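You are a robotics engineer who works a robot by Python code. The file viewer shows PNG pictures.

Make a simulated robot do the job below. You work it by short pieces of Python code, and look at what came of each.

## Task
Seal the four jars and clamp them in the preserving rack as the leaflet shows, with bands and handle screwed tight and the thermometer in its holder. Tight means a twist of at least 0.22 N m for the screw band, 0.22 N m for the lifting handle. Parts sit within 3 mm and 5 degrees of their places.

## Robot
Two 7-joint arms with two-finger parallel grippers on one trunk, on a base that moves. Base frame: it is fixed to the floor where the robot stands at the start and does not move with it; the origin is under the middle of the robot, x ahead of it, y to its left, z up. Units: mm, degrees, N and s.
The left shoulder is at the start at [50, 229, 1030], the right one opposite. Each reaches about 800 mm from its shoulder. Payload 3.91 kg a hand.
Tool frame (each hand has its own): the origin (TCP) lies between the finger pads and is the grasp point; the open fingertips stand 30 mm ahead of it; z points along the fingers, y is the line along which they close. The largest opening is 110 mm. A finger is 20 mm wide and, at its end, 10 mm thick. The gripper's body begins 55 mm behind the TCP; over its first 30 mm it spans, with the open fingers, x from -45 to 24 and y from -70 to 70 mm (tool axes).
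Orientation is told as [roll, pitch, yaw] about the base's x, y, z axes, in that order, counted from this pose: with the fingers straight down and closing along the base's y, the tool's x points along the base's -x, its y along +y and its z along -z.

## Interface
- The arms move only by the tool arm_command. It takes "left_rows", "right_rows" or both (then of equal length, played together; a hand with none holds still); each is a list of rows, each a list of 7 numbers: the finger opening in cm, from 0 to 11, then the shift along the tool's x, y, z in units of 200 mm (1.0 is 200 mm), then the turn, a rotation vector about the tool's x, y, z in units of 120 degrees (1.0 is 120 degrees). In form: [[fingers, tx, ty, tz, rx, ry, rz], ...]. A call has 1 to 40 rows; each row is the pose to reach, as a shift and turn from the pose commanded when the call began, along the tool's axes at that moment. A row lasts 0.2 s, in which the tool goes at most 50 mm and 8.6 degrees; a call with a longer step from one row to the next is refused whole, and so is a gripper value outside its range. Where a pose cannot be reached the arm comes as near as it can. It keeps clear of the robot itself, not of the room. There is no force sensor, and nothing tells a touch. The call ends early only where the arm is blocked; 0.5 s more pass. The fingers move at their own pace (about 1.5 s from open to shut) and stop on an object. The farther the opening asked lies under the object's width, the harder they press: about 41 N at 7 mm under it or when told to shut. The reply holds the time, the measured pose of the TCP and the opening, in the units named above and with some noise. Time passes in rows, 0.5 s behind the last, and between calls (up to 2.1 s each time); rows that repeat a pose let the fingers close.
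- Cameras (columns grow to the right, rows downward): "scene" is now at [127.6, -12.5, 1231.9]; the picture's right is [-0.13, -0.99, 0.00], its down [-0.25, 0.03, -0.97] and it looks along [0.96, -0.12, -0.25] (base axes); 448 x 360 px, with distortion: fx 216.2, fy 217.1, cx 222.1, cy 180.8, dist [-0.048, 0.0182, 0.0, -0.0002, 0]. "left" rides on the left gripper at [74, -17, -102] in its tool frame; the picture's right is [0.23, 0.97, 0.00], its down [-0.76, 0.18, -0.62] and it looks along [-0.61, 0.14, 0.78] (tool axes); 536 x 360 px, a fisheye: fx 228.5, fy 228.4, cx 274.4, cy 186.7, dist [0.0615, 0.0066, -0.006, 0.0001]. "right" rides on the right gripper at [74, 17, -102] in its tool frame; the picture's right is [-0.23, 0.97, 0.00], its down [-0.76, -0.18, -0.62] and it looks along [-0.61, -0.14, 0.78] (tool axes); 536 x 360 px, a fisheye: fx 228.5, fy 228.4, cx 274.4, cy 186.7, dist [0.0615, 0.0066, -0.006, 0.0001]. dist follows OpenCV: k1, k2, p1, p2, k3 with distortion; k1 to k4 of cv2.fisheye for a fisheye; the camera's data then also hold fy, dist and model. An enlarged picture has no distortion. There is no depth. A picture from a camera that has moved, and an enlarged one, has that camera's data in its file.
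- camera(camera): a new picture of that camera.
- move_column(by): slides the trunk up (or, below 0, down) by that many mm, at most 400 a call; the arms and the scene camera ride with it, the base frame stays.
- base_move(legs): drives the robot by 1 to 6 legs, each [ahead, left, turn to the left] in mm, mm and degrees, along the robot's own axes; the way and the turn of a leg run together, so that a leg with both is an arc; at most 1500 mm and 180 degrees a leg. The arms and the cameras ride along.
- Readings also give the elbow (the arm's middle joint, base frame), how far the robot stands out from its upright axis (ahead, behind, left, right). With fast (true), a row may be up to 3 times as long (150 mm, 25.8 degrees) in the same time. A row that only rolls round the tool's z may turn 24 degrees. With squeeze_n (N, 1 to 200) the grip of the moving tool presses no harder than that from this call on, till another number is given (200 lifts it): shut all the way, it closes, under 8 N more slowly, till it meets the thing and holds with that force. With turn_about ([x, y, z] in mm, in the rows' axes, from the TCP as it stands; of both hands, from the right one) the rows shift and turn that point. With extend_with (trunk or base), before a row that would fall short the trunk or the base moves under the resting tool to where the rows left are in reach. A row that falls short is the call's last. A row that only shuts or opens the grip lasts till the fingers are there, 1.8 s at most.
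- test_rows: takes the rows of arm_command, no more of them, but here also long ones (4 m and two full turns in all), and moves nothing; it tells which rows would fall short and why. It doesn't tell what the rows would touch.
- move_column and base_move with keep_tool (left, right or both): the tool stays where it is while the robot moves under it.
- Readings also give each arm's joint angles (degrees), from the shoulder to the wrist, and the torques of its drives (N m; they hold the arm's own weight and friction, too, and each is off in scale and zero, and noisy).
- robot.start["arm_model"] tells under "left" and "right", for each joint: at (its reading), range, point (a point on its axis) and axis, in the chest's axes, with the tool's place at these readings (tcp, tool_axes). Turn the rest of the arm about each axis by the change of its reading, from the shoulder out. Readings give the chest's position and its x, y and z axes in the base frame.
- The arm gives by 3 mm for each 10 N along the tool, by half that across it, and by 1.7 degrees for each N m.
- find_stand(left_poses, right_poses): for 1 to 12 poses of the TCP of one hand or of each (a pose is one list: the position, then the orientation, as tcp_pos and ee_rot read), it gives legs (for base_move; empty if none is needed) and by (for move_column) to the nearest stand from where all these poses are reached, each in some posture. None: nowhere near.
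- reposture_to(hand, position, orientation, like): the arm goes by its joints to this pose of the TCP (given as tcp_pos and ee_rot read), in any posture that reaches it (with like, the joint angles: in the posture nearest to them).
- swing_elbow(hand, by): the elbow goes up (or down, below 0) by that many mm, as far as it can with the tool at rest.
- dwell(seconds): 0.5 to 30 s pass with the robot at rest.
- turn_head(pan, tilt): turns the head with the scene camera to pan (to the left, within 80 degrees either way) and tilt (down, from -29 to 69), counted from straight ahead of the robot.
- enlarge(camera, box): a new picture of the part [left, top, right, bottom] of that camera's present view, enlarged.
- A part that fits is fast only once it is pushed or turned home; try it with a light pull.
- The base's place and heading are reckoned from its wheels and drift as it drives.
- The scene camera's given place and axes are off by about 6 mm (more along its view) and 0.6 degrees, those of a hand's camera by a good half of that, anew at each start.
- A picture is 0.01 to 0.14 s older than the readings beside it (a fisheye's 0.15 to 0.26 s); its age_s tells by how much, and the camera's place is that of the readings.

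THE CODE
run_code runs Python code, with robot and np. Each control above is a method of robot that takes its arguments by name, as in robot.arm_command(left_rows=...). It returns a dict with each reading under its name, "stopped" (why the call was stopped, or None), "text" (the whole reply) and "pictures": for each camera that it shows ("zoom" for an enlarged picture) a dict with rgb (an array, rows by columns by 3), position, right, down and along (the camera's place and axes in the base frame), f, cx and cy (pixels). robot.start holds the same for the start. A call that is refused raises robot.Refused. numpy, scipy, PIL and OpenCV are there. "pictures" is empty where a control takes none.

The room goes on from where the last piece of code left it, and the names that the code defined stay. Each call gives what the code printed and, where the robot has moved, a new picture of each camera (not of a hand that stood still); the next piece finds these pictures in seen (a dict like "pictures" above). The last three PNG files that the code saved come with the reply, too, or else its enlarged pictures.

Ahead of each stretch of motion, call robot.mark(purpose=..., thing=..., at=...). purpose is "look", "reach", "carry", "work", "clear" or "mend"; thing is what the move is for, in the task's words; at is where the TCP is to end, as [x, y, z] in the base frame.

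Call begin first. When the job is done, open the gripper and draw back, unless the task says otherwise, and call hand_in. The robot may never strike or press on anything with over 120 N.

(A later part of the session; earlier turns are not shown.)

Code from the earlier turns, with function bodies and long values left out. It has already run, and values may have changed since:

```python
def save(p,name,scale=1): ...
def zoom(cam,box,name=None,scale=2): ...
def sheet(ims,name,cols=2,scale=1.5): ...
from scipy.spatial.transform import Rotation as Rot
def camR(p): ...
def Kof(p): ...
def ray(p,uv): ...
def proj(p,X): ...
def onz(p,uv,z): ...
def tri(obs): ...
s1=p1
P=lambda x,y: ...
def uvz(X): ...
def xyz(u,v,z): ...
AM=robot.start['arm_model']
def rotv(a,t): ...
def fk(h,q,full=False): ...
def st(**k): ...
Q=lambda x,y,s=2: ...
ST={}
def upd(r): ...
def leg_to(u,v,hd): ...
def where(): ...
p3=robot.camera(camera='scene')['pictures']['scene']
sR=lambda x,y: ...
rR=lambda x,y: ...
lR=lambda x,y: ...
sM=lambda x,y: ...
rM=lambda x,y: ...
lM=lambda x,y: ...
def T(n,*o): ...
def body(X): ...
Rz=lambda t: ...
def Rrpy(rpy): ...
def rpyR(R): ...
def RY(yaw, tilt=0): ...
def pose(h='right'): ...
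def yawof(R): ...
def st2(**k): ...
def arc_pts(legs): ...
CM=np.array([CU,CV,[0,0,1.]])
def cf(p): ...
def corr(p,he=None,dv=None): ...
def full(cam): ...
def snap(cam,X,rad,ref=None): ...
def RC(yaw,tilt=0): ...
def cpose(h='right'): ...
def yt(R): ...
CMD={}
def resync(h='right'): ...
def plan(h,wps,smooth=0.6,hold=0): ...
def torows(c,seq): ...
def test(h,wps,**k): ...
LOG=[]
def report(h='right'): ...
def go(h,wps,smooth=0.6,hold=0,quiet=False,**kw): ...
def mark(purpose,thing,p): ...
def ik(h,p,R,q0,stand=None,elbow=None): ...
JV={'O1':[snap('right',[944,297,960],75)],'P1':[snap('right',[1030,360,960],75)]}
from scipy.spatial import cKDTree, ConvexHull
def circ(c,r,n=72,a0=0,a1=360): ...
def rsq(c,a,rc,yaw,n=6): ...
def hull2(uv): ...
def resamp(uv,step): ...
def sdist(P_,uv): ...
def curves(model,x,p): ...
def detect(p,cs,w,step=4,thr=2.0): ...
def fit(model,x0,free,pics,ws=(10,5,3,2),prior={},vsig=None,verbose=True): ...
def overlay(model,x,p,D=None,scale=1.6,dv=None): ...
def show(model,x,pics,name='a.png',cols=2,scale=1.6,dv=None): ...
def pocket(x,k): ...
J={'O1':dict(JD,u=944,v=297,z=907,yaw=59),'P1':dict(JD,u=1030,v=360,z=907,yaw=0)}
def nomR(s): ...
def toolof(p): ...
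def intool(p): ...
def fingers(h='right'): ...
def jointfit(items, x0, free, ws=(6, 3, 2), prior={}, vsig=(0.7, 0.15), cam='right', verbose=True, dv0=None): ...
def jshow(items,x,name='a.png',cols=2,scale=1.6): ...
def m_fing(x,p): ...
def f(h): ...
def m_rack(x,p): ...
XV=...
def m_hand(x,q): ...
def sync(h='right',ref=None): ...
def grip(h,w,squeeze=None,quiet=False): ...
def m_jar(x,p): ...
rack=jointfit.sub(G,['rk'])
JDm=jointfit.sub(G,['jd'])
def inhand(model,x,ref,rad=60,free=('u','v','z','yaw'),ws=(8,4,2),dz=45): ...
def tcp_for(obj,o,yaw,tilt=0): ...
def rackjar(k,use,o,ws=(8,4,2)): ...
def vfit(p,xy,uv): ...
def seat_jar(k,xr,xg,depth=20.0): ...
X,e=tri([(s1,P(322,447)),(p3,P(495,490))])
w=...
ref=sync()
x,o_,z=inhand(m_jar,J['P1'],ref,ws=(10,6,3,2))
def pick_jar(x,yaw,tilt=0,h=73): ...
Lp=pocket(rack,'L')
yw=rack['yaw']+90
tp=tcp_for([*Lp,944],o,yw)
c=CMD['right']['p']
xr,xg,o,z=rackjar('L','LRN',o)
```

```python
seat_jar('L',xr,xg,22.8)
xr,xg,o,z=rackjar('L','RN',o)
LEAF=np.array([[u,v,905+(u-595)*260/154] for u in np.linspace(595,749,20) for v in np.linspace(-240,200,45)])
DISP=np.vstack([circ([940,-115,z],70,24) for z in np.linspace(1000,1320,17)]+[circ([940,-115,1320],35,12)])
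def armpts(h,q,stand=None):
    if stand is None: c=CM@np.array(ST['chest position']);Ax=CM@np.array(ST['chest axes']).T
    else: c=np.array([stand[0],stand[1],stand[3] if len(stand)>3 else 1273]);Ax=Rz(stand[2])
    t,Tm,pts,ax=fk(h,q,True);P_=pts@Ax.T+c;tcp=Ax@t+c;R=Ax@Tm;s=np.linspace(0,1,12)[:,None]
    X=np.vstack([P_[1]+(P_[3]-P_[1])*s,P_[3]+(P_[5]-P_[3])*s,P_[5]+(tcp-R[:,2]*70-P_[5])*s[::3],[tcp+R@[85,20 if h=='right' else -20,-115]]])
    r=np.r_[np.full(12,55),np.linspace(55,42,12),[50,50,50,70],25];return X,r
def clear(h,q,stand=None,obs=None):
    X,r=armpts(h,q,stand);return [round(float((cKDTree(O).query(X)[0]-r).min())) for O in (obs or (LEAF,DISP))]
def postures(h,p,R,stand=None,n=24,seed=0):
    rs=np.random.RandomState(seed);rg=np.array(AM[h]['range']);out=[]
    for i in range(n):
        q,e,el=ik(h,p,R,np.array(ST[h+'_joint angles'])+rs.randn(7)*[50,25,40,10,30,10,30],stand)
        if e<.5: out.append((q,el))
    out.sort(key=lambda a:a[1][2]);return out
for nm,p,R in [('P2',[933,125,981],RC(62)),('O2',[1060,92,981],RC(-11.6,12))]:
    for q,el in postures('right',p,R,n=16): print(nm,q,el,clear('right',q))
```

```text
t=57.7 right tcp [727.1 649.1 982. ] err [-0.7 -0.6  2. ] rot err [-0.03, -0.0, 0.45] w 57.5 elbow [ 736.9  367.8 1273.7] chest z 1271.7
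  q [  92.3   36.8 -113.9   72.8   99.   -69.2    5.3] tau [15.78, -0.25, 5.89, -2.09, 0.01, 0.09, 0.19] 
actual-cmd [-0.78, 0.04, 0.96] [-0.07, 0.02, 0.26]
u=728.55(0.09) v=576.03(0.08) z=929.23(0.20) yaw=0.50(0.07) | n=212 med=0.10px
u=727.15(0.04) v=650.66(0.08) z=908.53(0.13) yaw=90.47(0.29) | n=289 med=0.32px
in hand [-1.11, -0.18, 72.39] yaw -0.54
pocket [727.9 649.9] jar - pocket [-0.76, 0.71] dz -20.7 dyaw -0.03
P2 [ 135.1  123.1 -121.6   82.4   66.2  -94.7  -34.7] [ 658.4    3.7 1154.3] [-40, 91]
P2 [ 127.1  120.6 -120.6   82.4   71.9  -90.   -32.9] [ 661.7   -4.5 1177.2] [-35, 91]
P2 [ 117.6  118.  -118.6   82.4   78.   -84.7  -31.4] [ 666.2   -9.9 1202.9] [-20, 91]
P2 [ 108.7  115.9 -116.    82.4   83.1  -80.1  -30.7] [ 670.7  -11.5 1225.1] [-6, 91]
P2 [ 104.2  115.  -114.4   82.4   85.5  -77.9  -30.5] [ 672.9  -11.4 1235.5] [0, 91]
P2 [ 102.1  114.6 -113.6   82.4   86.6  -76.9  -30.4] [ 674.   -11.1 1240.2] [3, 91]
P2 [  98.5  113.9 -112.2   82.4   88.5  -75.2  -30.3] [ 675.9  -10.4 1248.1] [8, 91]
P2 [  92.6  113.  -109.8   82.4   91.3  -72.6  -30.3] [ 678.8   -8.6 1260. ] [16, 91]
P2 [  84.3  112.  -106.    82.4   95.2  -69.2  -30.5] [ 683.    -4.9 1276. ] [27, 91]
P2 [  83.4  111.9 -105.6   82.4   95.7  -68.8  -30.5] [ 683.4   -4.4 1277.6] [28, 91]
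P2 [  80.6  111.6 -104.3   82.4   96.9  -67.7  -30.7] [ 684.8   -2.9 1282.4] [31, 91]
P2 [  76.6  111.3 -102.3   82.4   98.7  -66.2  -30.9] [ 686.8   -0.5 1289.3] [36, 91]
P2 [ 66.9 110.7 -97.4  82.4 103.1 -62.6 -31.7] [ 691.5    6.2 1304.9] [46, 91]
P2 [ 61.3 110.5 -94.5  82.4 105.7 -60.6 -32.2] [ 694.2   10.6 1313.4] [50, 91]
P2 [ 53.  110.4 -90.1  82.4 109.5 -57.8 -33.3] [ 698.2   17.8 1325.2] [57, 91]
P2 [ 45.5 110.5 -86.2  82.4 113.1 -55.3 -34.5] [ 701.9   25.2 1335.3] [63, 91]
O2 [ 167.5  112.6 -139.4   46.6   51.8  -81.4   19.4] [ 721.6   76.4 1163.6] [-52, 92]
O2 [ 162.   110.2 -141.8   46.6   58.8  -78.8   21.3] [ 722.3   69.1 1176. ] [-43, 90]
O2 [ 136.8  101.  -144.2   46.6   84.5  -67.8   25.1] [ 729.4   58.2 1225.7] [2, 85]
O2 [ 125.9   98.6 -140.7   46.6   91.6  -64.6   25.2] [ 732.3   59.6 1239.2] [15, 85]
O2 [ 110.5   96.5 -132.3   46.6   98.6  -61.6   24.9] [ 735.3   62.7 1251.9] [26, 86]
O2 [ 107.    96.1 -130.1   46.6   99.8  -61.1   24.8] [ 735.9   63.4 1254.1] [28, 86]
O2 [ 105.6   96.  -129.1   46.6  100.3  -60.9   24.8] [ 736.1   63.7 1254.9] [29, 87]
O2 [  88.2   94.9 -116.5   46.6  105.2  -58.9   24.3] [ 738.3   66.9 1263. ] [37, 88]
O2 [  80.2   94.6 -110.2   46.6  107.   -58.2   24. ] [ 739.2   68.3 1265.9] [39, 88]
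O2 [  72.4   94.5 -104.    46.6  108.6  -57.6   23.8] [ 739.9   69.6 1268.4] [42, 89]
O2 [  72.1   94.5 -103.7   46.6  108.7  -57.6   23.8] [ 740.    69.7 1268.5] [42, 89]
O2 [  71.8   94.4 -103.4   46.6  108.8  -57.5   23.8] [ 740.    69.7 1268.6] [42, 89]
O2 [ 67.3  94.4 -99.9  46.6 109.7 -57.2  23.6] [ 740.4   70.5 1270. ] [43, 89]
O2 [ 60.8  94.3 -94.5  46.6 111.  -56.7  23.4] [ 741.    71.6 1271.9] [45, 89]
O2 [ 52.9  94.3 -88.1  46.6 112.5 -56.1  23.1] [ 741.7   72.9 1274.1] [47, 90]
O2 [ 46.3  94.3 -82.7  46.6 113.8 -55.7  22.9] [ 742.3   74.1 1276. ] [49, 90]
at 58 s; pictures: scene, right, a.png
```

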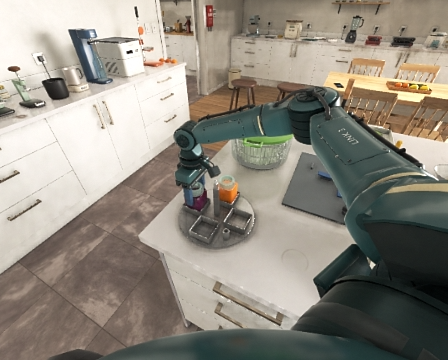

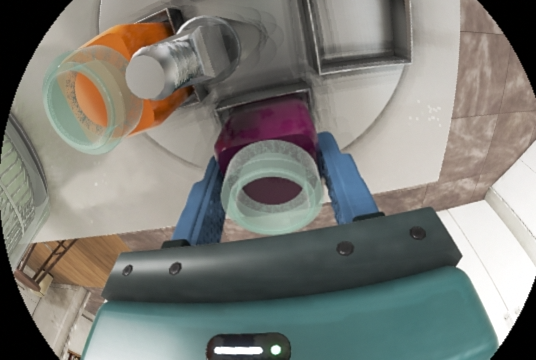

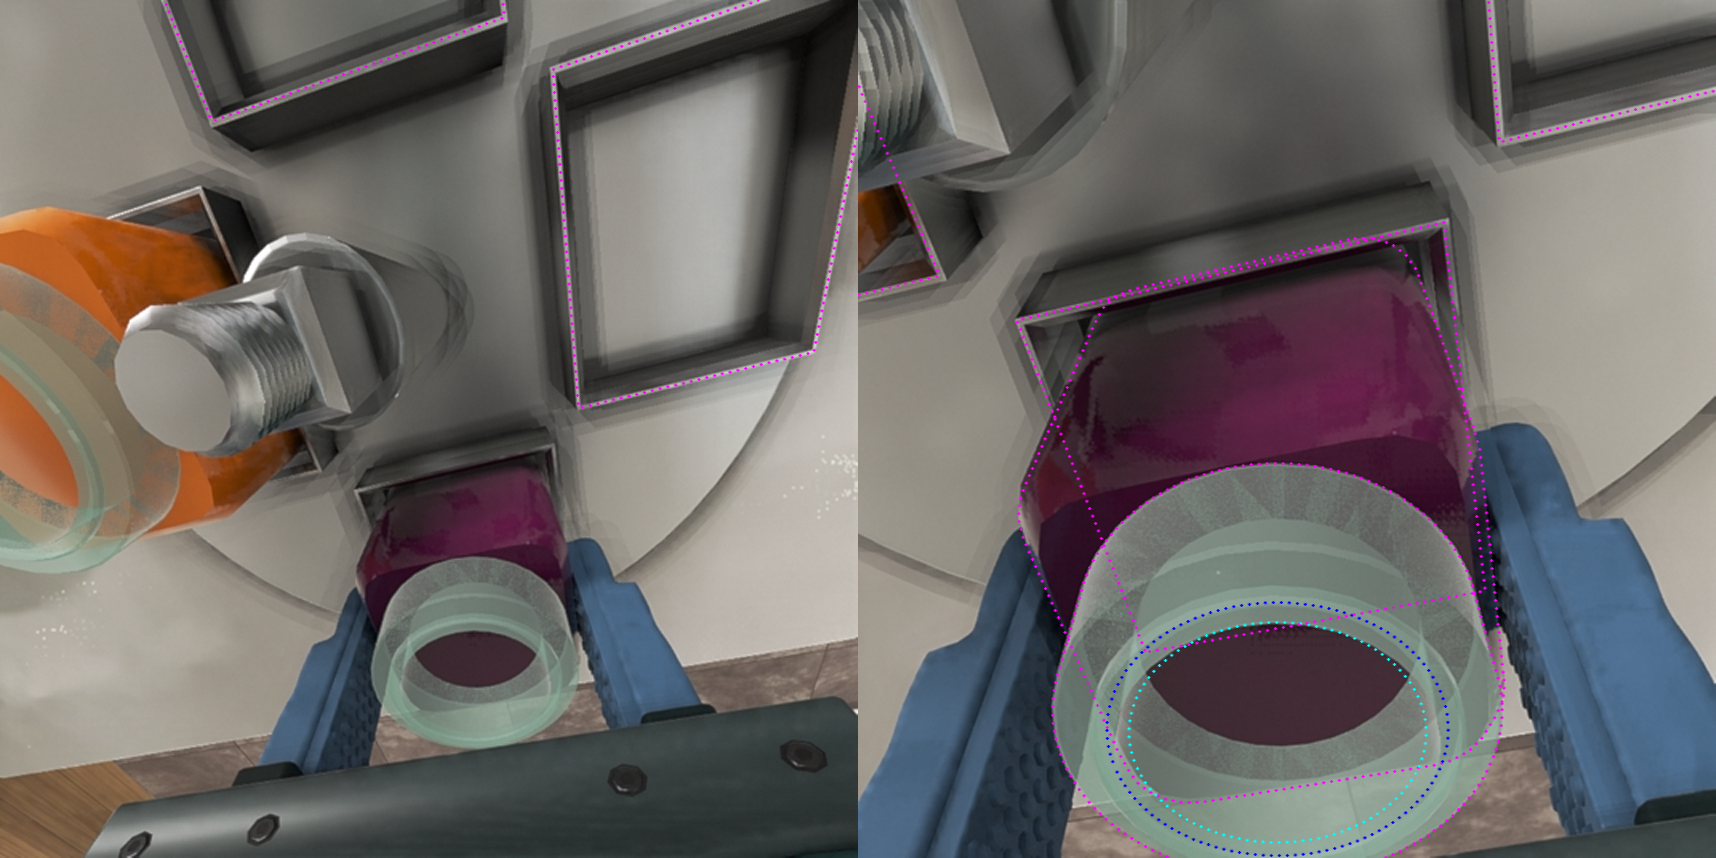

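```python
def simik(h,q,seq,stand=None,W=None,sub=3,lam=1e-3):
    if stand is None: c=CM@np.array(ST['chest position']);Ax=CM@np.array(ST['chest axes']).T
    else: c=np.array([stand[0],stand[1],stand[3] if len(stand)>3 else 1273]);Ax=Rz(stand[2])
    q=np.array(q,float);out=[];W=np.ones(7) if W is None else np.asarray(W,float);rg=np.array(AM[h]['range'])
    for s in seq:
        pl=Ax.T@(s['p']-c);Rl=Ax.T@s['R']
        for i in range(8):
            t,Tm,pts,ax=fk(h,q,True);Jm=np.vstack([np.cross(ax,t-pts).T/1000,ax.T])
            e=np.r_[(pl-t)/1000,Rot.from_matrix(Rl@Tm.T).as_rotvec()]*(1/(4-i) if i<3 else 1)
            Wi=W.copy()
            for k in range(2):
                dq=Wi*(Jm.T@np.linalg.solve((Jm*Wi)@Jm.T+lam**2*np.eye(6),e));qn=q+np.degrees(dq)
                bad=(qn<rg[:,0])|(qn>rg[:,1])
                if not bad.any(): break
                Wi=np.where(bad,1e-6,Wi)
            q=np.clip(qn,rg[:,0],rg[:,1])
        out.append((q.copy(),float(np.linalg.norm(fk(h,q)[0]-pl))))
    return out
def line(a,b,n=15): return [dict(p=a['p']+(b['p']-a['p'])*s,R=RC(a['yaw']+(b['yaw']-a['yaw'])*s,0)) for s in np.linspace(0,1,n)[1:]]
for a,b in zip(LOG[:-1],LOG[1:]):
    q=simik('right',a[2]['right_joint angles'],line(a[1],b[1]))[-1][0]
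    print(np.array(b[2]['right_joint angles'])[:3],q[:3])
def predict(h,wps,stand=None,q=None,every=2,**k):
    seq=plan(h,wps,**k);o=simik(h,ST[h+'_joint angles'] if q is None else q,seq,stand)
    cl=np.array([clear(h,q,stand) for q,e in o])
    print('rows',len(seq),'min clearance',cl.min(0),'at row',cl.argmin(0),'max err',round(max(e for q,e in o),1),'end q',o[-1][0],'end clear',cl[-1]);return o
c=CMD['right']['p']
o1=predict('right',[dict(p=[c[0],c[1],1110]),dict(p=[933,200,1130],yaw=62),dict(p=[933,125,1080]),dict(p=[933,125,981])])
o2=predict('right',[dict(p=[c[0],c[1],1110]),dict(p=[1040,150,1130],yaw=-11,tilt=12),dict(p=[1060,92,1080]),dict(p=[1060,92,981])])
```

```text
[ 109.9   93.6 -115.5] [ 113.2   93.7 -118.1]
[ 102.3   90.5 -120.9] [ 104.4   91.  -122.2]
[  98.6   51.8 -115.5] [  99.9   51.7 -117.2]
[ 107.    93.9 -112.6] [ 108.9   93.8 -114.1]
[  99.5   91.  -118.1] [ 101.3   91.2 -119.6]
[ 100.8   92.2 -115.4] [ 101.4   92.4 -115.9]
[  99.1   51.4 -117. ] [  97.1   52.3 -113.4]
[  95.4   50.4 -118.2] [  95.4   50.4 -117.7]
[  95.1   50.1 -118.1] [  95.2   50.1 -118. ]
[  96.2   67.9 -113.3] [  97.3   68.3 -113.7]
[  85.3   65.4 -111.3] [  86.1   64.7 -113.1]
[  94.6   38.1 -111.4] [  94.9   38.6 -110.8]
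[  92.3   36.8 -113.9] [  91.4   37.4 -112.2]
rows 24 min clearance [-29  92] at row [23 21] max err 0.0 end q [ 123.   119.3 -119.9   82.3   74.6  -87.7  -32.1] end clear [-29  92]
rows 26 min clearance [16 82] at row [24 22] max err 0.0 end q [ 123.5   98.2 -139.5   46.6   92.9  -64.1   24.5] end clear [17 85]
at 58 s; pictures: none, as the robot has not moved
```

```python
def moved(c,s0,s1):
    R=Rz(s1[2]-s0[2]);return dict(p=R@(c['p']-[s0[0],s0[1],0])+[s1[0],s1[1],0],R=R@c['R'],yaw=c['yaw']+s1[2]-s0[2],tilt=c['tilt'],w=c['w'])
def stand_now():
    c=CM@np.array(ST['chest position']);Ax=CM@np.array(ST['chest axes']).T;return [c[0],c[1],float(np.degrees(np.arctan2(Ax[1,0],Ax[0,0])))]
keep=dict(CMD['right']);s0=stand_now();print(np.array(s0))
seq=plan('right',[dict(p=[c[0],c[1],1120])]);qa=simik('right',ST['right_joint angles'],seq)[-1][0];up=seq[-1]
for s1 in [(241,280,40),(241,280,32),(241,320,35),(241,250,35)]:
    print('stand',s1)
    CMD['right']=moved(up,s0,s1);print(CMD['right']['p'],CMD['right']['yaw'])
    w=[dict(p=[933,150,1120],yaw=62),dict(p=[933,125,1080]),dict(p=[933,125,981])]
    o=predict('right',w,s1,qa);CMD['right']=plan('right',w)[-1]
    w=[dict(p=[933,125,1090]),dict(p=[900,300,1090]),dict(p=[729,503,1090],yaw=90),dict(p=[729,503,981])]
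    o=predict('right',w,s1,o[-1][0]);CMD['right']=plan('right',w)[-1]
    for tl in (20,28):
        w=[dict(p=[729,503,1090]),dict(p=[1040,150,1110],yaw=-11,tilt=tl),dict(p=[1060,92,1080]),dict(p=[1060,92,981])]
        predict('right',w,s1,o[-1][0])
CMD['right']=keep
```

```text
[241.3 280.6  62.4]
stand (241, 280, 40)
[ 830.7  436.2 1120. ] 68.60448448860967
rows 15 min clearance [29 89] at row [14 11] max err 0.0 end q [  97.6   74.  -120.4   72.    99.6  -68.9  -26.4] end clear [29 91]
rows 20 min clearance [32 89] at row [0 2] max err 0.0 end q [  93.    27.2 -113.6   82.1   96.   -68.5    3.2] end clear [ 64 276]
rows 23 min clearance [25 79] at row [22 19] max err 0.0 end q [  87.6   62.1 -117.    43.3   99.4  -52.5   34.4] end clear [25 83]
rows 24 min clearance [24 78] at row [23 20] max err 0.0 end q [  90.5   66.5 -120.3   54.5   86.2  -44.9   48. ] end clear [24 83]
stand (241, 280, 32)
[ 846.7  352.6 1120. ] 60.60448448860968
rows 13 min clearance [25 92] at row [12  9] max err 0.0 end q [  92.4   59.7 -115.6   64.1  101.8  -69.7  -28.1] end clear [25 92]
rows 20 min clearance [29 92] at row [0 0] max err 0.0 end q [  91.    14.8 -111.7   71.6   98.   -70.2   -2.8] end clear [ 65 292]
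rows 23 min clearance [ 7 87] at row [22 19] max err 0.0 end q [  83.    44.7 -111.8   27.2  102.5  -55.5   27.4] end clear [ 7 92]
rows 24 min clearance [13 84] at row [23 20] max err 0.0 end q [  86.4   51.4 -116.1   43.7   90.2  -46.2   43. ] end clear [13 88]
stand (241, 320, 35)
[ 842.1  424.2 1120. ] 63.60448448860968
rows 14 min clearance [25 92] at row [13 11] max err 0.0 end q [  95.    69.3 -118.4   66.9  101.4  -69.2  -31.9] end clear [25 92]
rows 20 min clearance [29 92] at row [0 0] max err 0.0 end q [  93.1   26.8 -113.5   85.    95.   -68.4    1.7] end clear [ 66 280]
rows 23 min clearance [12 91] at row [22 19] max err 0.0 end q [  83.7   54.9 -112.7   32.8  103.3  -53.8   25.2] end clear [12 92]
rows 24 min clearance [15 89] at row [23 21] max err 0.0 end q [  87.    60.9 -116.7   47.1   91.1  -44.5   39.4] end clear [15 89]
stand (241, 250, 35)
[ 842.1  354.2 1120. ] 63.60448448860968
rows 13 min clearance [29 84] at row [12  9] max err 0.0 end q [  93.4   61.7 -116.4   66.9  101.1  -69.4  -24.2] end clear [29 86]
rows 20 min clearance [33 83] at row [0 2] max err 0.0 end q [  90.5   13.7 -111.5   67.6   98.9  -70.6   -2.8] end clear [ 63 291]
rows 23 min clearance [16 77] at row [22 19] max err 0.0 end q [  85.2   49.  -114.4   34.9  100.1  -54.6   34.4] end clear [16 82]
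rows 24 min clearance [20 75] at row [23 20] max err 0.0 end q [  88.2   54.1 -118.3   48.3   87.5  -46.6   49. ] end clear [20 79]
at 58 s; pictures: none, as the robot has not moved
```

```python
def base(u,v,hd,via=None):
    s0=stand_now()
    if via is None: legs=[leg_to(u,v,hd)]
    else:
        keep=list(ST['robot x, y, heading']);legs=[]
        for t_ in list(via)+[(u,v,hd)]:
            legs.append(leg_to(*t_));X=xyz(t_[0],t_[1],0);ST['robot x, y, heading']=[X[0],X[1],t_[2]-10]
        ST['robot x, y, heading']=keep
    A_=arc_pts(legs);print('legs',np.round(legs,1).tolist(),'max u',A_[:,0].max().round(1))
    r=upd(robot.base_move(legs=legs));s1=stand_now()
    for h in CMD:
        CMD[h]=moved(CMD[h],s0,s1)
    print('stand',np.array(s1),where(),r['stopped'])
    if r['stopped']: print(r['text']);raise RuntimeError('base stopped')
mark('clear','purple jar in the left pocket',[727,651,1120])
grip('right',78,quiet=True)
c=CMD['right']['p'];go('right',[dict(p=[c[0],c[1],1120],v=160)])
mark('reach','second purple jar',[933,125,981])
base(241,280,42)
ref=sync()
r=upd(robot.swing_elbow(hand='right',by=45));report()
w=[dict(p=[933,160,1120],yaw=62,w=80),dict(p=[933,125,1080]),dict(p=[933,125,1045],v=100)]
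predict('right',w+[dict(p=[933,125,981])]);print(test('right',w+[dict(p=[933,125,981])]))
```

```text
t=60.5 right tcp [ 726.8  649.7 1120.7] err [-0.2 -0.   0.7] rot err [0.03, 0.0, 0.19] w 77.6 elbow [ 738.   349.5 1335.4] chest z 1271.2
  q [ 105.6   39.2 -109.    75.8  104.1  -84.6    5.2] tau [13.16, -1.65, 5.59, -2.55, 0.18, -0.05, 0.13] 
legs [[1.5, -1.0, -20.4]] max u 241.0
stand [241.7 280.6  42.4] (array([240.1, 280.3]), 42.2) None
actual-cmd [0.43, 1.44, 1.19] [0.14, 0.14, 0.01]
t=63.1 right tcp [ 824.6  461.8 1121.1] err [-0.7 -0.7 -0.1] rot err [-0.05, 0.04, 0.04] w 77.6 elbow [ 724.   186.5 1374.2] chest z 1272.4
  q [ 115.1   35.1 -126.1   75.7  115.7  -76.2    2.2] tau [13.06, -1.04, 5.16, -3.15, -0.01, 0.02, 0.11] 
rows 16 min clearance [41 89] at row [15 12] max err 0.0 end q [ 114.2   75.6 -142.    74.1  104.6  -64.7  -27.1] end clear [41 92]
(16, 'every row is in reach')
at 63 s; pictures: scene, right, left
```

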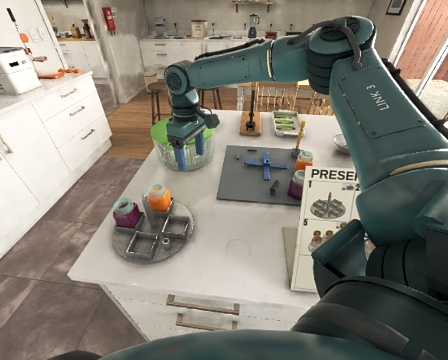

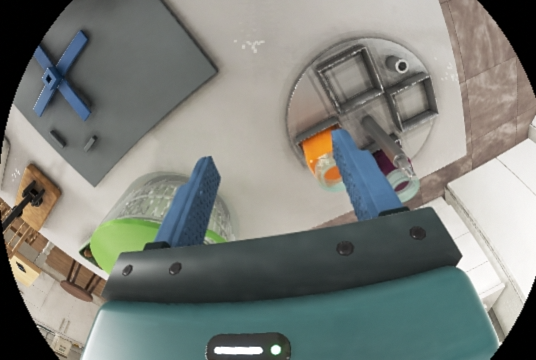

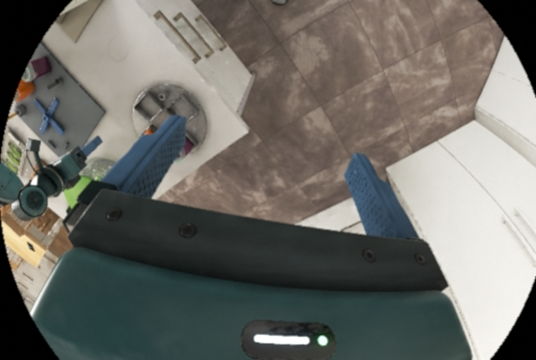

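```python
ref=sync()
z=snap('right',[728,576,930],125,ref);z['use']='RN'
rack=fit(m_rack,dict(rack,z=930),['u','v','yaw'],[z],ws=(12,8,4,2));i1=overlay(m_rack,rack,z)
go('right',w)
ref=sync()
x,o_,z=inhand(m_jar,J['P2'],ref,ws=(14,8,4,2))
sheet([i1,overlay(m_jar,x,z)],'a.png',scale=1);print(clear('right',ST['right_joint angles']))
JV['O2'].append(snap('right',[1060,92,960],65,ref));XV['handle'].append(snap('right',[921,208,930],45,ref));XV['cross'].append(snap('right',[1085,232,915],100,ref))
```

```text
actual-cmd [0.58, -0.07, -0.01] [-0.01, -0.01, -0.05]
u=728.59(0.15) v=576.43(0.12) yaw=0.51(0.11) | n=306 med=0.30px
t=66.4 right tcp [ 933.3  122.6 1043.1] err [ 0.3 -2.4 -1.9] rot err [-0.23, -0.11, 0.1] w 79.9 elbow [ 686.3  -36.9 1287.8] chest z 1272.0
  q [ 111.6   81.1 -122.9   77.1   95.6  -79.7  -25.2] tau [6.9, -4.82, 5.27, -1.49, 0.1, 0.06, 0.22] 
actual-cmd [-0.29, -0.64, -1.0] [-0.05, -0.03, 0.13]
u=932.47(0.05) v=122.95(0.06) z=907.98(0.15) yaw=-28.12(0.26) | n=335 med=0.16px
in hand [1.16, -0.31, 136.03] yaw -90.25
[55, 88]
at 66 s; pictures: scene, right, a.png
```

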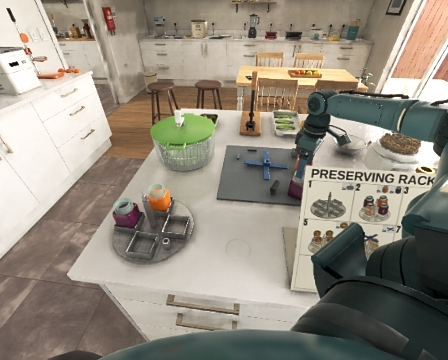

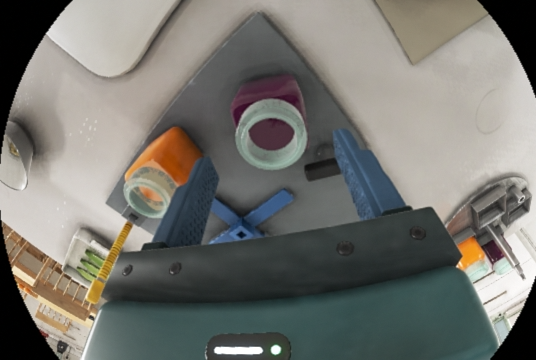

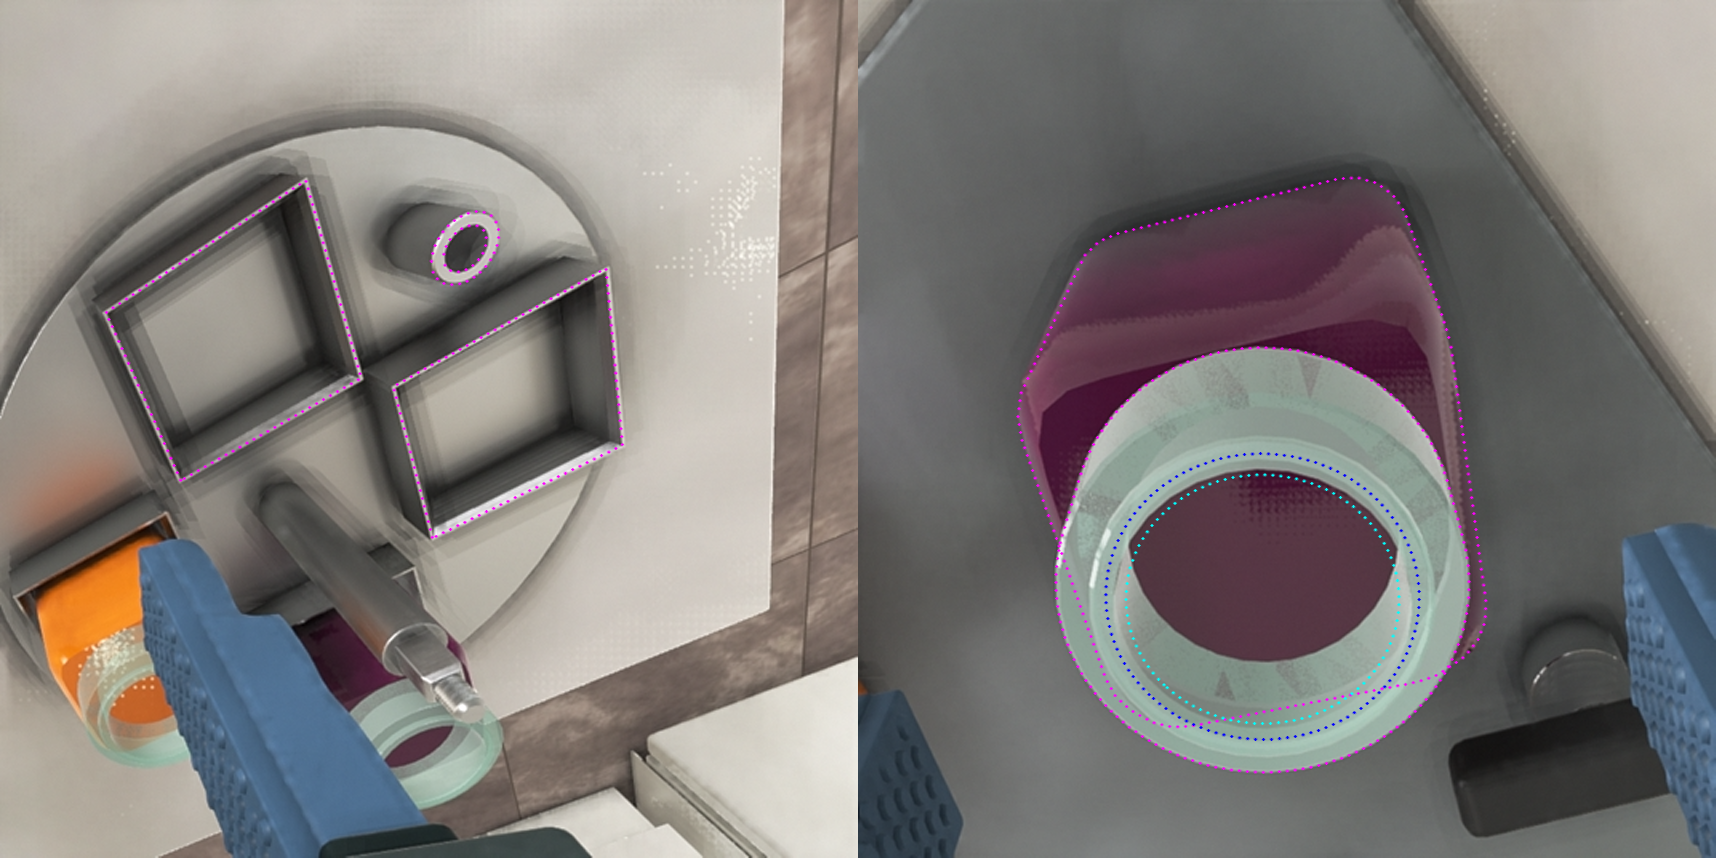

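```python
xg,o=pick_jar(x,x['yaw']+90);print(clear('right',ST['right_joint angles']))
Rp=pocket(rack,'R');yw=rack['yaw']+90;tp=tcp_for([*Rp,944],o,yw)
mark('carry','second purple jar to the right pocket',[*Rp,981])
c=CMD['right']['p']
w=[dict(p=[c[0],c[1],1060],v=110),dict(p=[900,280,1075],yaw=72),dict(p=[tp[0],tp[1]-5,1060],yaw=yw,tilt=0,v=200),dict(p=tp,v=80)]
predict('right',w)
go('right',w)
xr,xg,o,z=rackjar('R','NR',o)
```

```text
t=68.1 right tcp [934.1 122.1 979.4] err [ 1.6 -0.9 -1.6] rot err [-0.31, 0.05, 0.32] w 79.9 elbow [ 694.9  -22.7 1277.4] chest z 1272.0
  q [ 101.6   78.2 -124.6   74.    99.   -68.6  -26.5] tau [7.15, -2.55, 4.92, -1.75, 0.02, 0.11, 0.2] 
t=69.4 right tcp [934.  122.  979.5] err [ 1.5 -0.9 -1.5] rot err [-0.22, 0.01, -0.08] w 57.5 elbow [ 694.9  -22.7 1277.4] chest z 1272.0
  q [ 101.5   78.2 -124.5   74.    98.9  -68.7  -26. ] tau [7.6, -2.03, 5.01, -1.87, -0.03, 0.11, 0.13] 
actual-cmd [1.71, 0.16, 0.02] [-0.33, -0.03, -0.19]
u=933.79(0.05) v=122.18(0.05) z=908.89(0.09) yaw=-28.02(0.24) | n=361 med=0.21px
in hand [0.66, 0.13, 72.11] yaw -89.71
[29, 90]
rows 21 min clearance [31 88] at row [0 2] max err 0.0 end q [  98.8   31.7 -115.1   87.2   98.9  -70.1    4.2] end clear [ 86 268]
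t=73.9 right tcp [ 727.6  501.7 1017.2] err [-1.7 -1.5  1.1] rot err [0.5, 0.2, 0.09] w 57.5 elbow [ 736.6  213.8 1294.1] chest z 1275.7
  q [  96.    33.  -111.1   88.1   96.   -72.     5. ] tau [14.55, -0.08, 6.7, -2.14, 0.02, 0.1, 0.16] 
actual-cmd [-2.98, -0.9, 1.78] [0.42, 0.21, 0.05]
u=728.09(0.15) v=575.43(0.16) z=929.60(0.32) yaw=0.50(0.09) | n=208 med=0.22px
u=726.50(0.04) v=501.24(0.08) z=945.80(0.13) yaw=90.57(0.33) | n=284 med=0.24px
in hand [1.57, -0.36, 72.07] yaw 0.01
pocket [728.7 501.5] jar - pocket [-2.24, -0.28] dz 16.2 dyaw 0.07
at 74 s; pictures: scene, right, a.png
```

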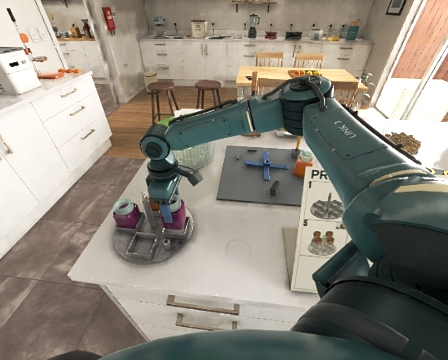

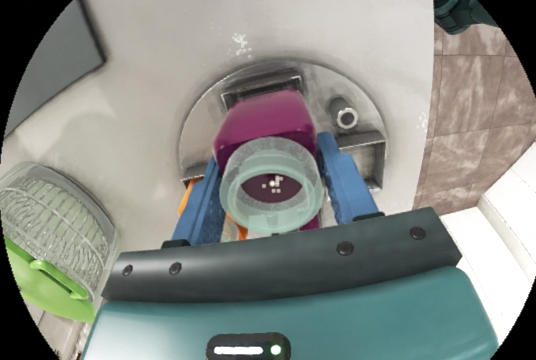

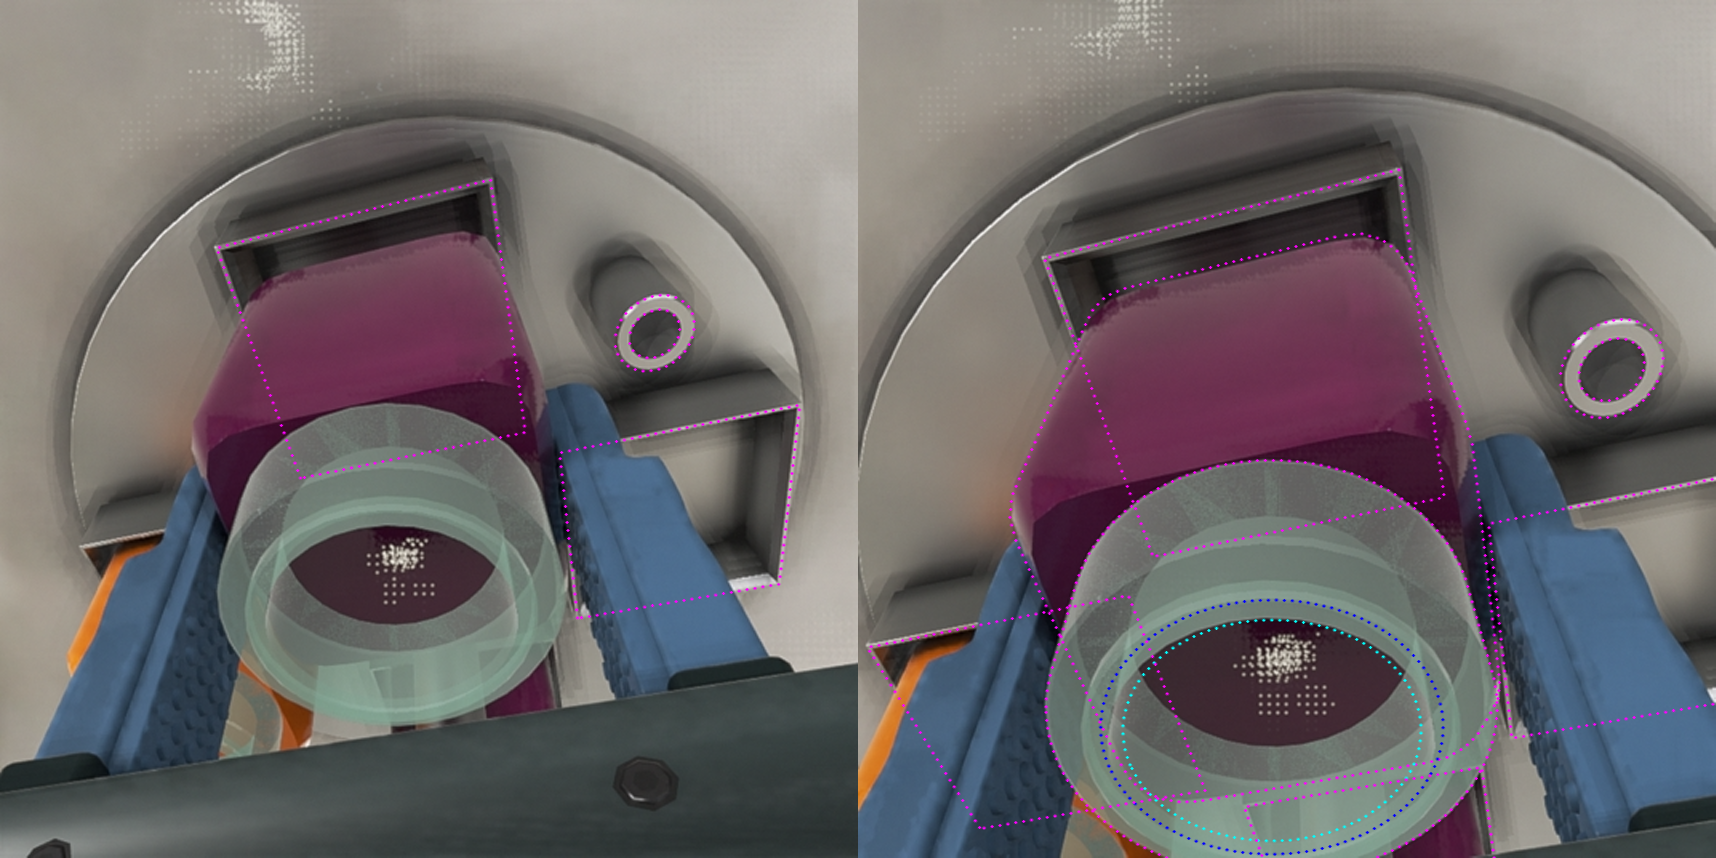

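```python
seat_jar('R',xr,xg,22.8)
xr,xg,o,z=rackjar('R','NR',o)
```

```text
t=76.0 right tcp [729.6 502.  982.3] err [ 1.  -0.5  3.4] rot err [0.18, 0.1, 0.09] w 57.5 elbow [ 735.5  219.9 1282.5] chest z 1276.0
  q [  92.5   31.6 -113.    85.7   93.9  -68.1    4.5] tau [13.95, -0.16, 5.71, -1.22, 0.08, -0.01, 0.21] 
actual-cmd [0.04, -1.35, 2.16] [0.02, 0.12, 0.12]
u=728.34(0.15) v=573.84(0.15) z=930.05(0.25) yaw=0.50(0.09) | n=241 med=0.33px
u=728.81(0.04) v=500.18(0.08) z=908.91(0.12) yaw=90.00(0.40) | n=273 med=0.23px
in hand [1.59, -0.28, 72.13] yaw -0.64
pocket [729.  499.9] jar - pocket [-0.18, 0.26] dz -21.1 dyaw -0.5
at 76 s; pictures: scene, right, a.png
```

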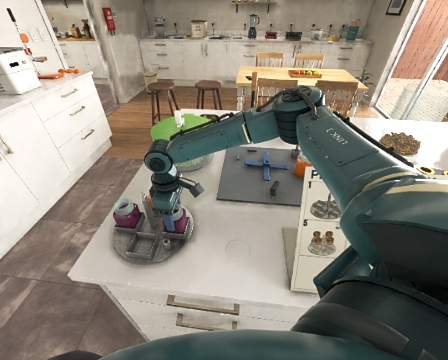

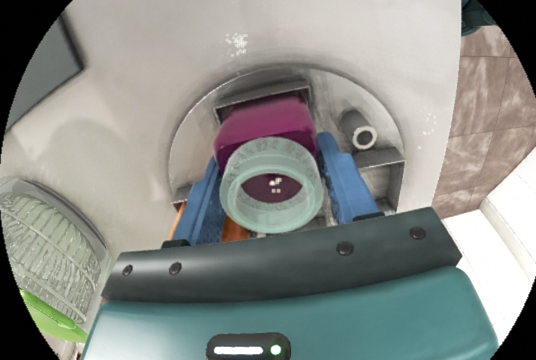

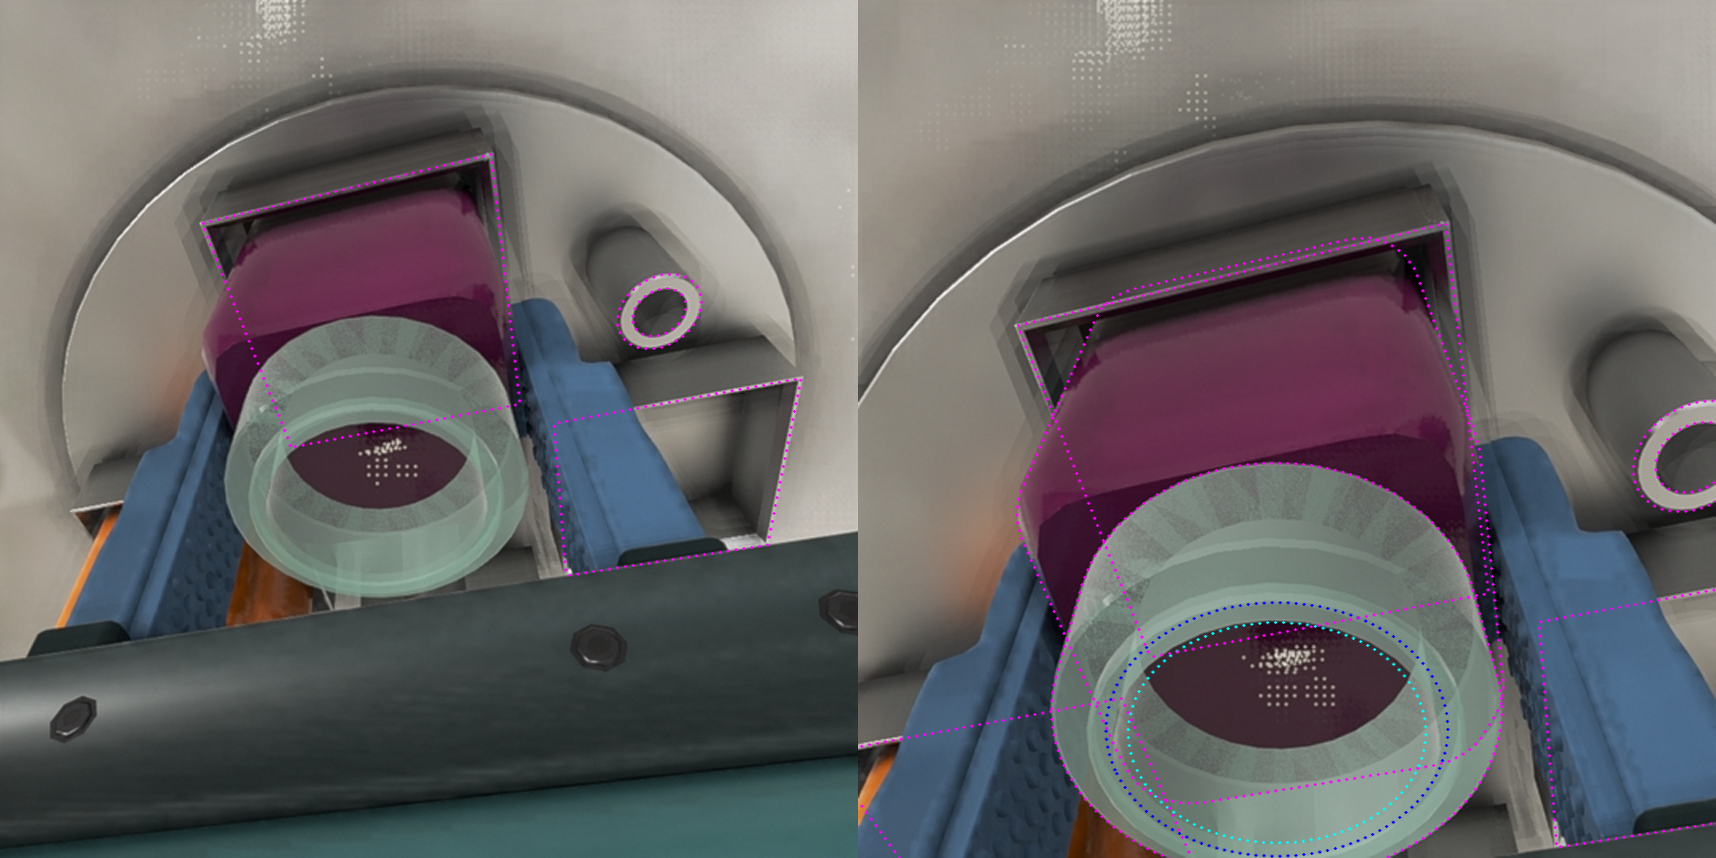

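```python
J['O2']=fit(m_jar,dict(J['O2'],z=908.3),['u','v','yaw'],JV['O2'][1:],ws=(8,4,2))
mark('clear','purple jar in the right pocket',[729,501,1070])
grip('right',78,quiet=True)
x=J['O2'];yw=x['yaw'];fw=np.array([np.cos(np.radians(yw)),np.sin(np.radians(yw)),0])
g=np.array([x['u'],x['v'],981])-6*fw
mark('reach','second orange jar',g)
c=CMD['right']['p']
w=[dict(p=[c[0],c[1],1075],v=140),dict(p=[900,290,1110],yaw=40,tilt=6,w=80),dict(p=g+[0,0,100]-20*fw,yaw=yw,tilt=20),dict(p=g+[0,0,66]-8*fw,v=100)]
predict('right',w+[dict(p=g)]);print(test('right',w+[dict(p=g)]))
go('right',w)
ref=sync()
x,o_,z=inhand(m_jar,J['O2'],ref,ws=(10,6,4,2));print(clear('right',ST['right_joint angles']))
XV['th'].append(snap('right',[1187,95,960],60,ref))
show(m_jar,x,[z],cols=1)
predict('right',[dict(p=g)]);
```

```text
u=1059.21(0.08) v=89.47(0.06) yaw=-11.72(0.31) | n=258 med=0.31px
rows 24 min clearance [31 73] at row [23 19] max err 0.0 end q [  89.6   68.2 -118.7   49.9   96.2  -51.7   38.7] end clear [31 79]
(24, 'every row is in reach')
t=81.7 right tcp [1046.1   93.1 1048.8] err [0.6 0.8 1.8] rot err [-0.08, -0.39, -0.08] w 80.6 elbow [ 709.1   -3.7 1285.2] chest z 1273.3
  q [ 101.6   73.7 -117.6   58.7   87.8  -61.8   41.9] tau [8.36, -1.94, 4.96, -1.89, -0.15, 0.38, 0.11] 
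actual-cmd [-0.01, 1.97, 2.14] [0.08, -0.48, -0.03]
u=1060.08(0.10) v=90.18(0.05) z=909.63(0.14) yaw=-11.46(0.23) | n=374 med=0.26px
in hand [34.58, -1.46, 136.0] yaw 0.28
[57, 73]
rows 5 min clearance [30 75] at row [4 0] max err 0.0 end q [  90.1   68.7 -118.6   50.9   95.1  -51.7   39.6] end clear [30 79]
at 82 s; pictures: scene, right, a.png
```

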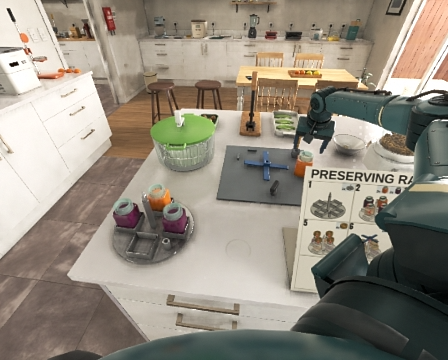

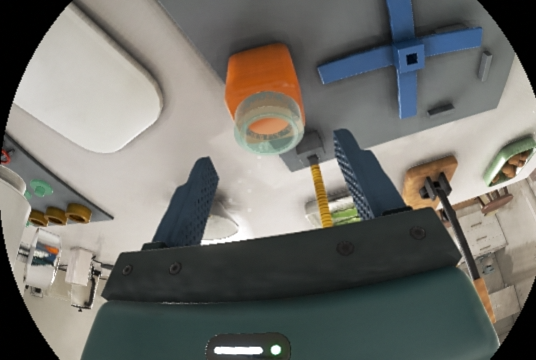

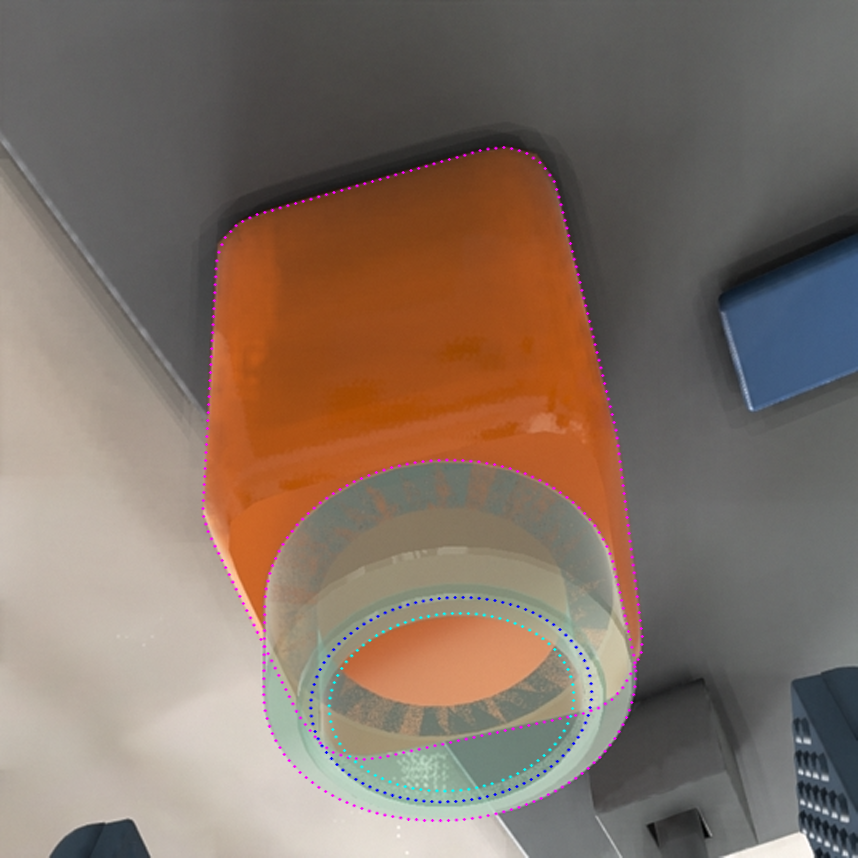

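```python
yw=x['yaw'];fw=np.array([np.cos(np.radians(yw)),np.sin(np.radians(yw)),0])
g=np.array([x['u'],x['v'],x['z']+72])-6*fw
go('right',[dict(p=g,yaw=yw,tilt=20,v=100)]);grip('right',0);ref=sync();xg,o,z=inhand(m_jar,x,ref);assert 55<ST['right_width']<60
Np=pocket(rack,'N');yw=rack['yaw'];tp=tcp_for([*Np,944],o,yw,20)
mark('carry','second orange jar to the near pocket',tp-[0,0,35])
c=CMD['right']['p']
w=[dict(p=[c[0],c[1],1050],v=110),dict(p=[950,320,1110],yaw=-5),dict(p=[tp[0],490,1110],yaw=yw,tilt=20),dict(p=[tp[0],tp[1],1095],v=160),dict(p=tp,v=90)]
predict('right',w);print(test('right',w+[dict(p=tp-[0,0,35])]))
```

```text
t=83.4 right tcp [1054.1   87.9  981.1] err [-0.1 -3.5 -0.5] rot err [-0.07, 0.12, 0.13] w 80.6 elbow [ 718.1   26.6 1262.6] chest z 1273.3
  q [  88.4   68.5 -116.2   49.4   95.5  -52.4   37.6] tau [9.07, 0.4, 4.02, -2.62, -0.04, 0.43, 0.16] 
t=84.6 right tcp [1054.2   88.4  981.2] err [-0.  -3.  -0.4] rot err [-0.07, 0.12, 0.13] w 57.6 elbow [ 718.1   26.6 1262.6] chest z 1273.3
  q [  88.4   68.4 -116.2   49.3   95.5  -52.5   37.6] tau [9.12, 0.75, 4.05, -3.45, -0.01, 0.22, 0.16] 
actual-cmd [2.23, -1.18, 1.15] [-0.07, 0.02, 0.12]
u=1062.49(0.09) v=88.88(0.05) z=910.51(0.09) yaw=-11.23(0.24) | n=366 med=0.25px
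in hand [18.89, -0.01, 70.03] yaw 0.11
rows 29 min clearance [30 76] at row [0 2] max err 0.0 end q [  95.7   12.4 -111.7   88.8   78.1  -79.4  120.9] end clear [126 370]
(30, 'every row is in reach')
at 85 s; pictures: scene, right, 302_zoom.png
```

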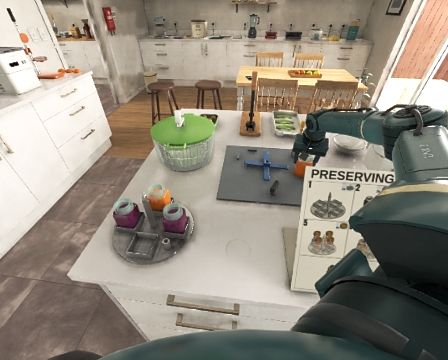

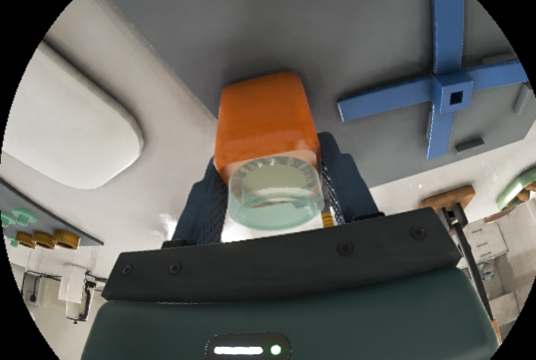

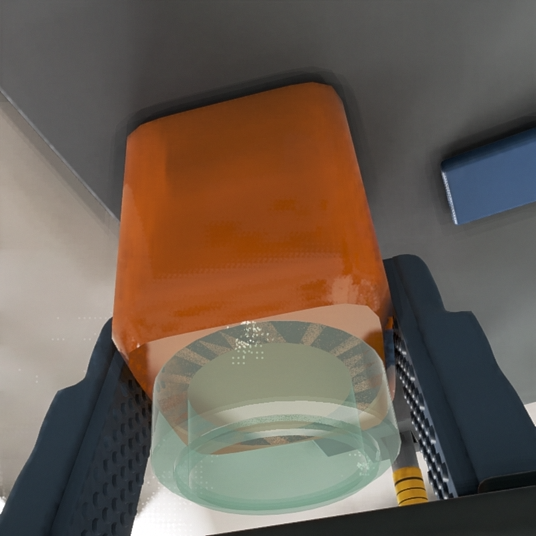

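```python
go('right',w)
xr,xg,o,z=rackjar('N','NRL',o)
```

```text
t=90.7 right tcp [ 648.1  577.6 1013. ] err [-0.3  1.9 -3.3] rot err [0.09, 0.4, 0.03] w 57.6 elbow [ 689.4  316.3 1303.6] chest z 1272.0
  q [  97.4   11.7 -114.    88.9   80.3  -77.3  121.4] tau [14.8, 1.56, 6.49, -2.51, -0.37, -0.19, 0.2] 
actual-cmd [-1.16, 1.16, -2.29] [0.06, 0.41, -0.09]
u=729.35(0.23) v=574.88(0.22) z=929.00(0.33) yaw=0.65(0.13) | n=207 med=0.46px
u=653.25(0.11) v=576.82(0.05) z=941.23(0.17) yaw=0.22(0.25) | n=274 med=0.26px
in hand [18.79, -0.19, 70.54] yaw -0.2
pocket [655.4 574. ] jar - pocket [-2.18, 2.78] dz 12.2 dyaw -0.44
at 91 s; pictures: scene, right, a.png
```

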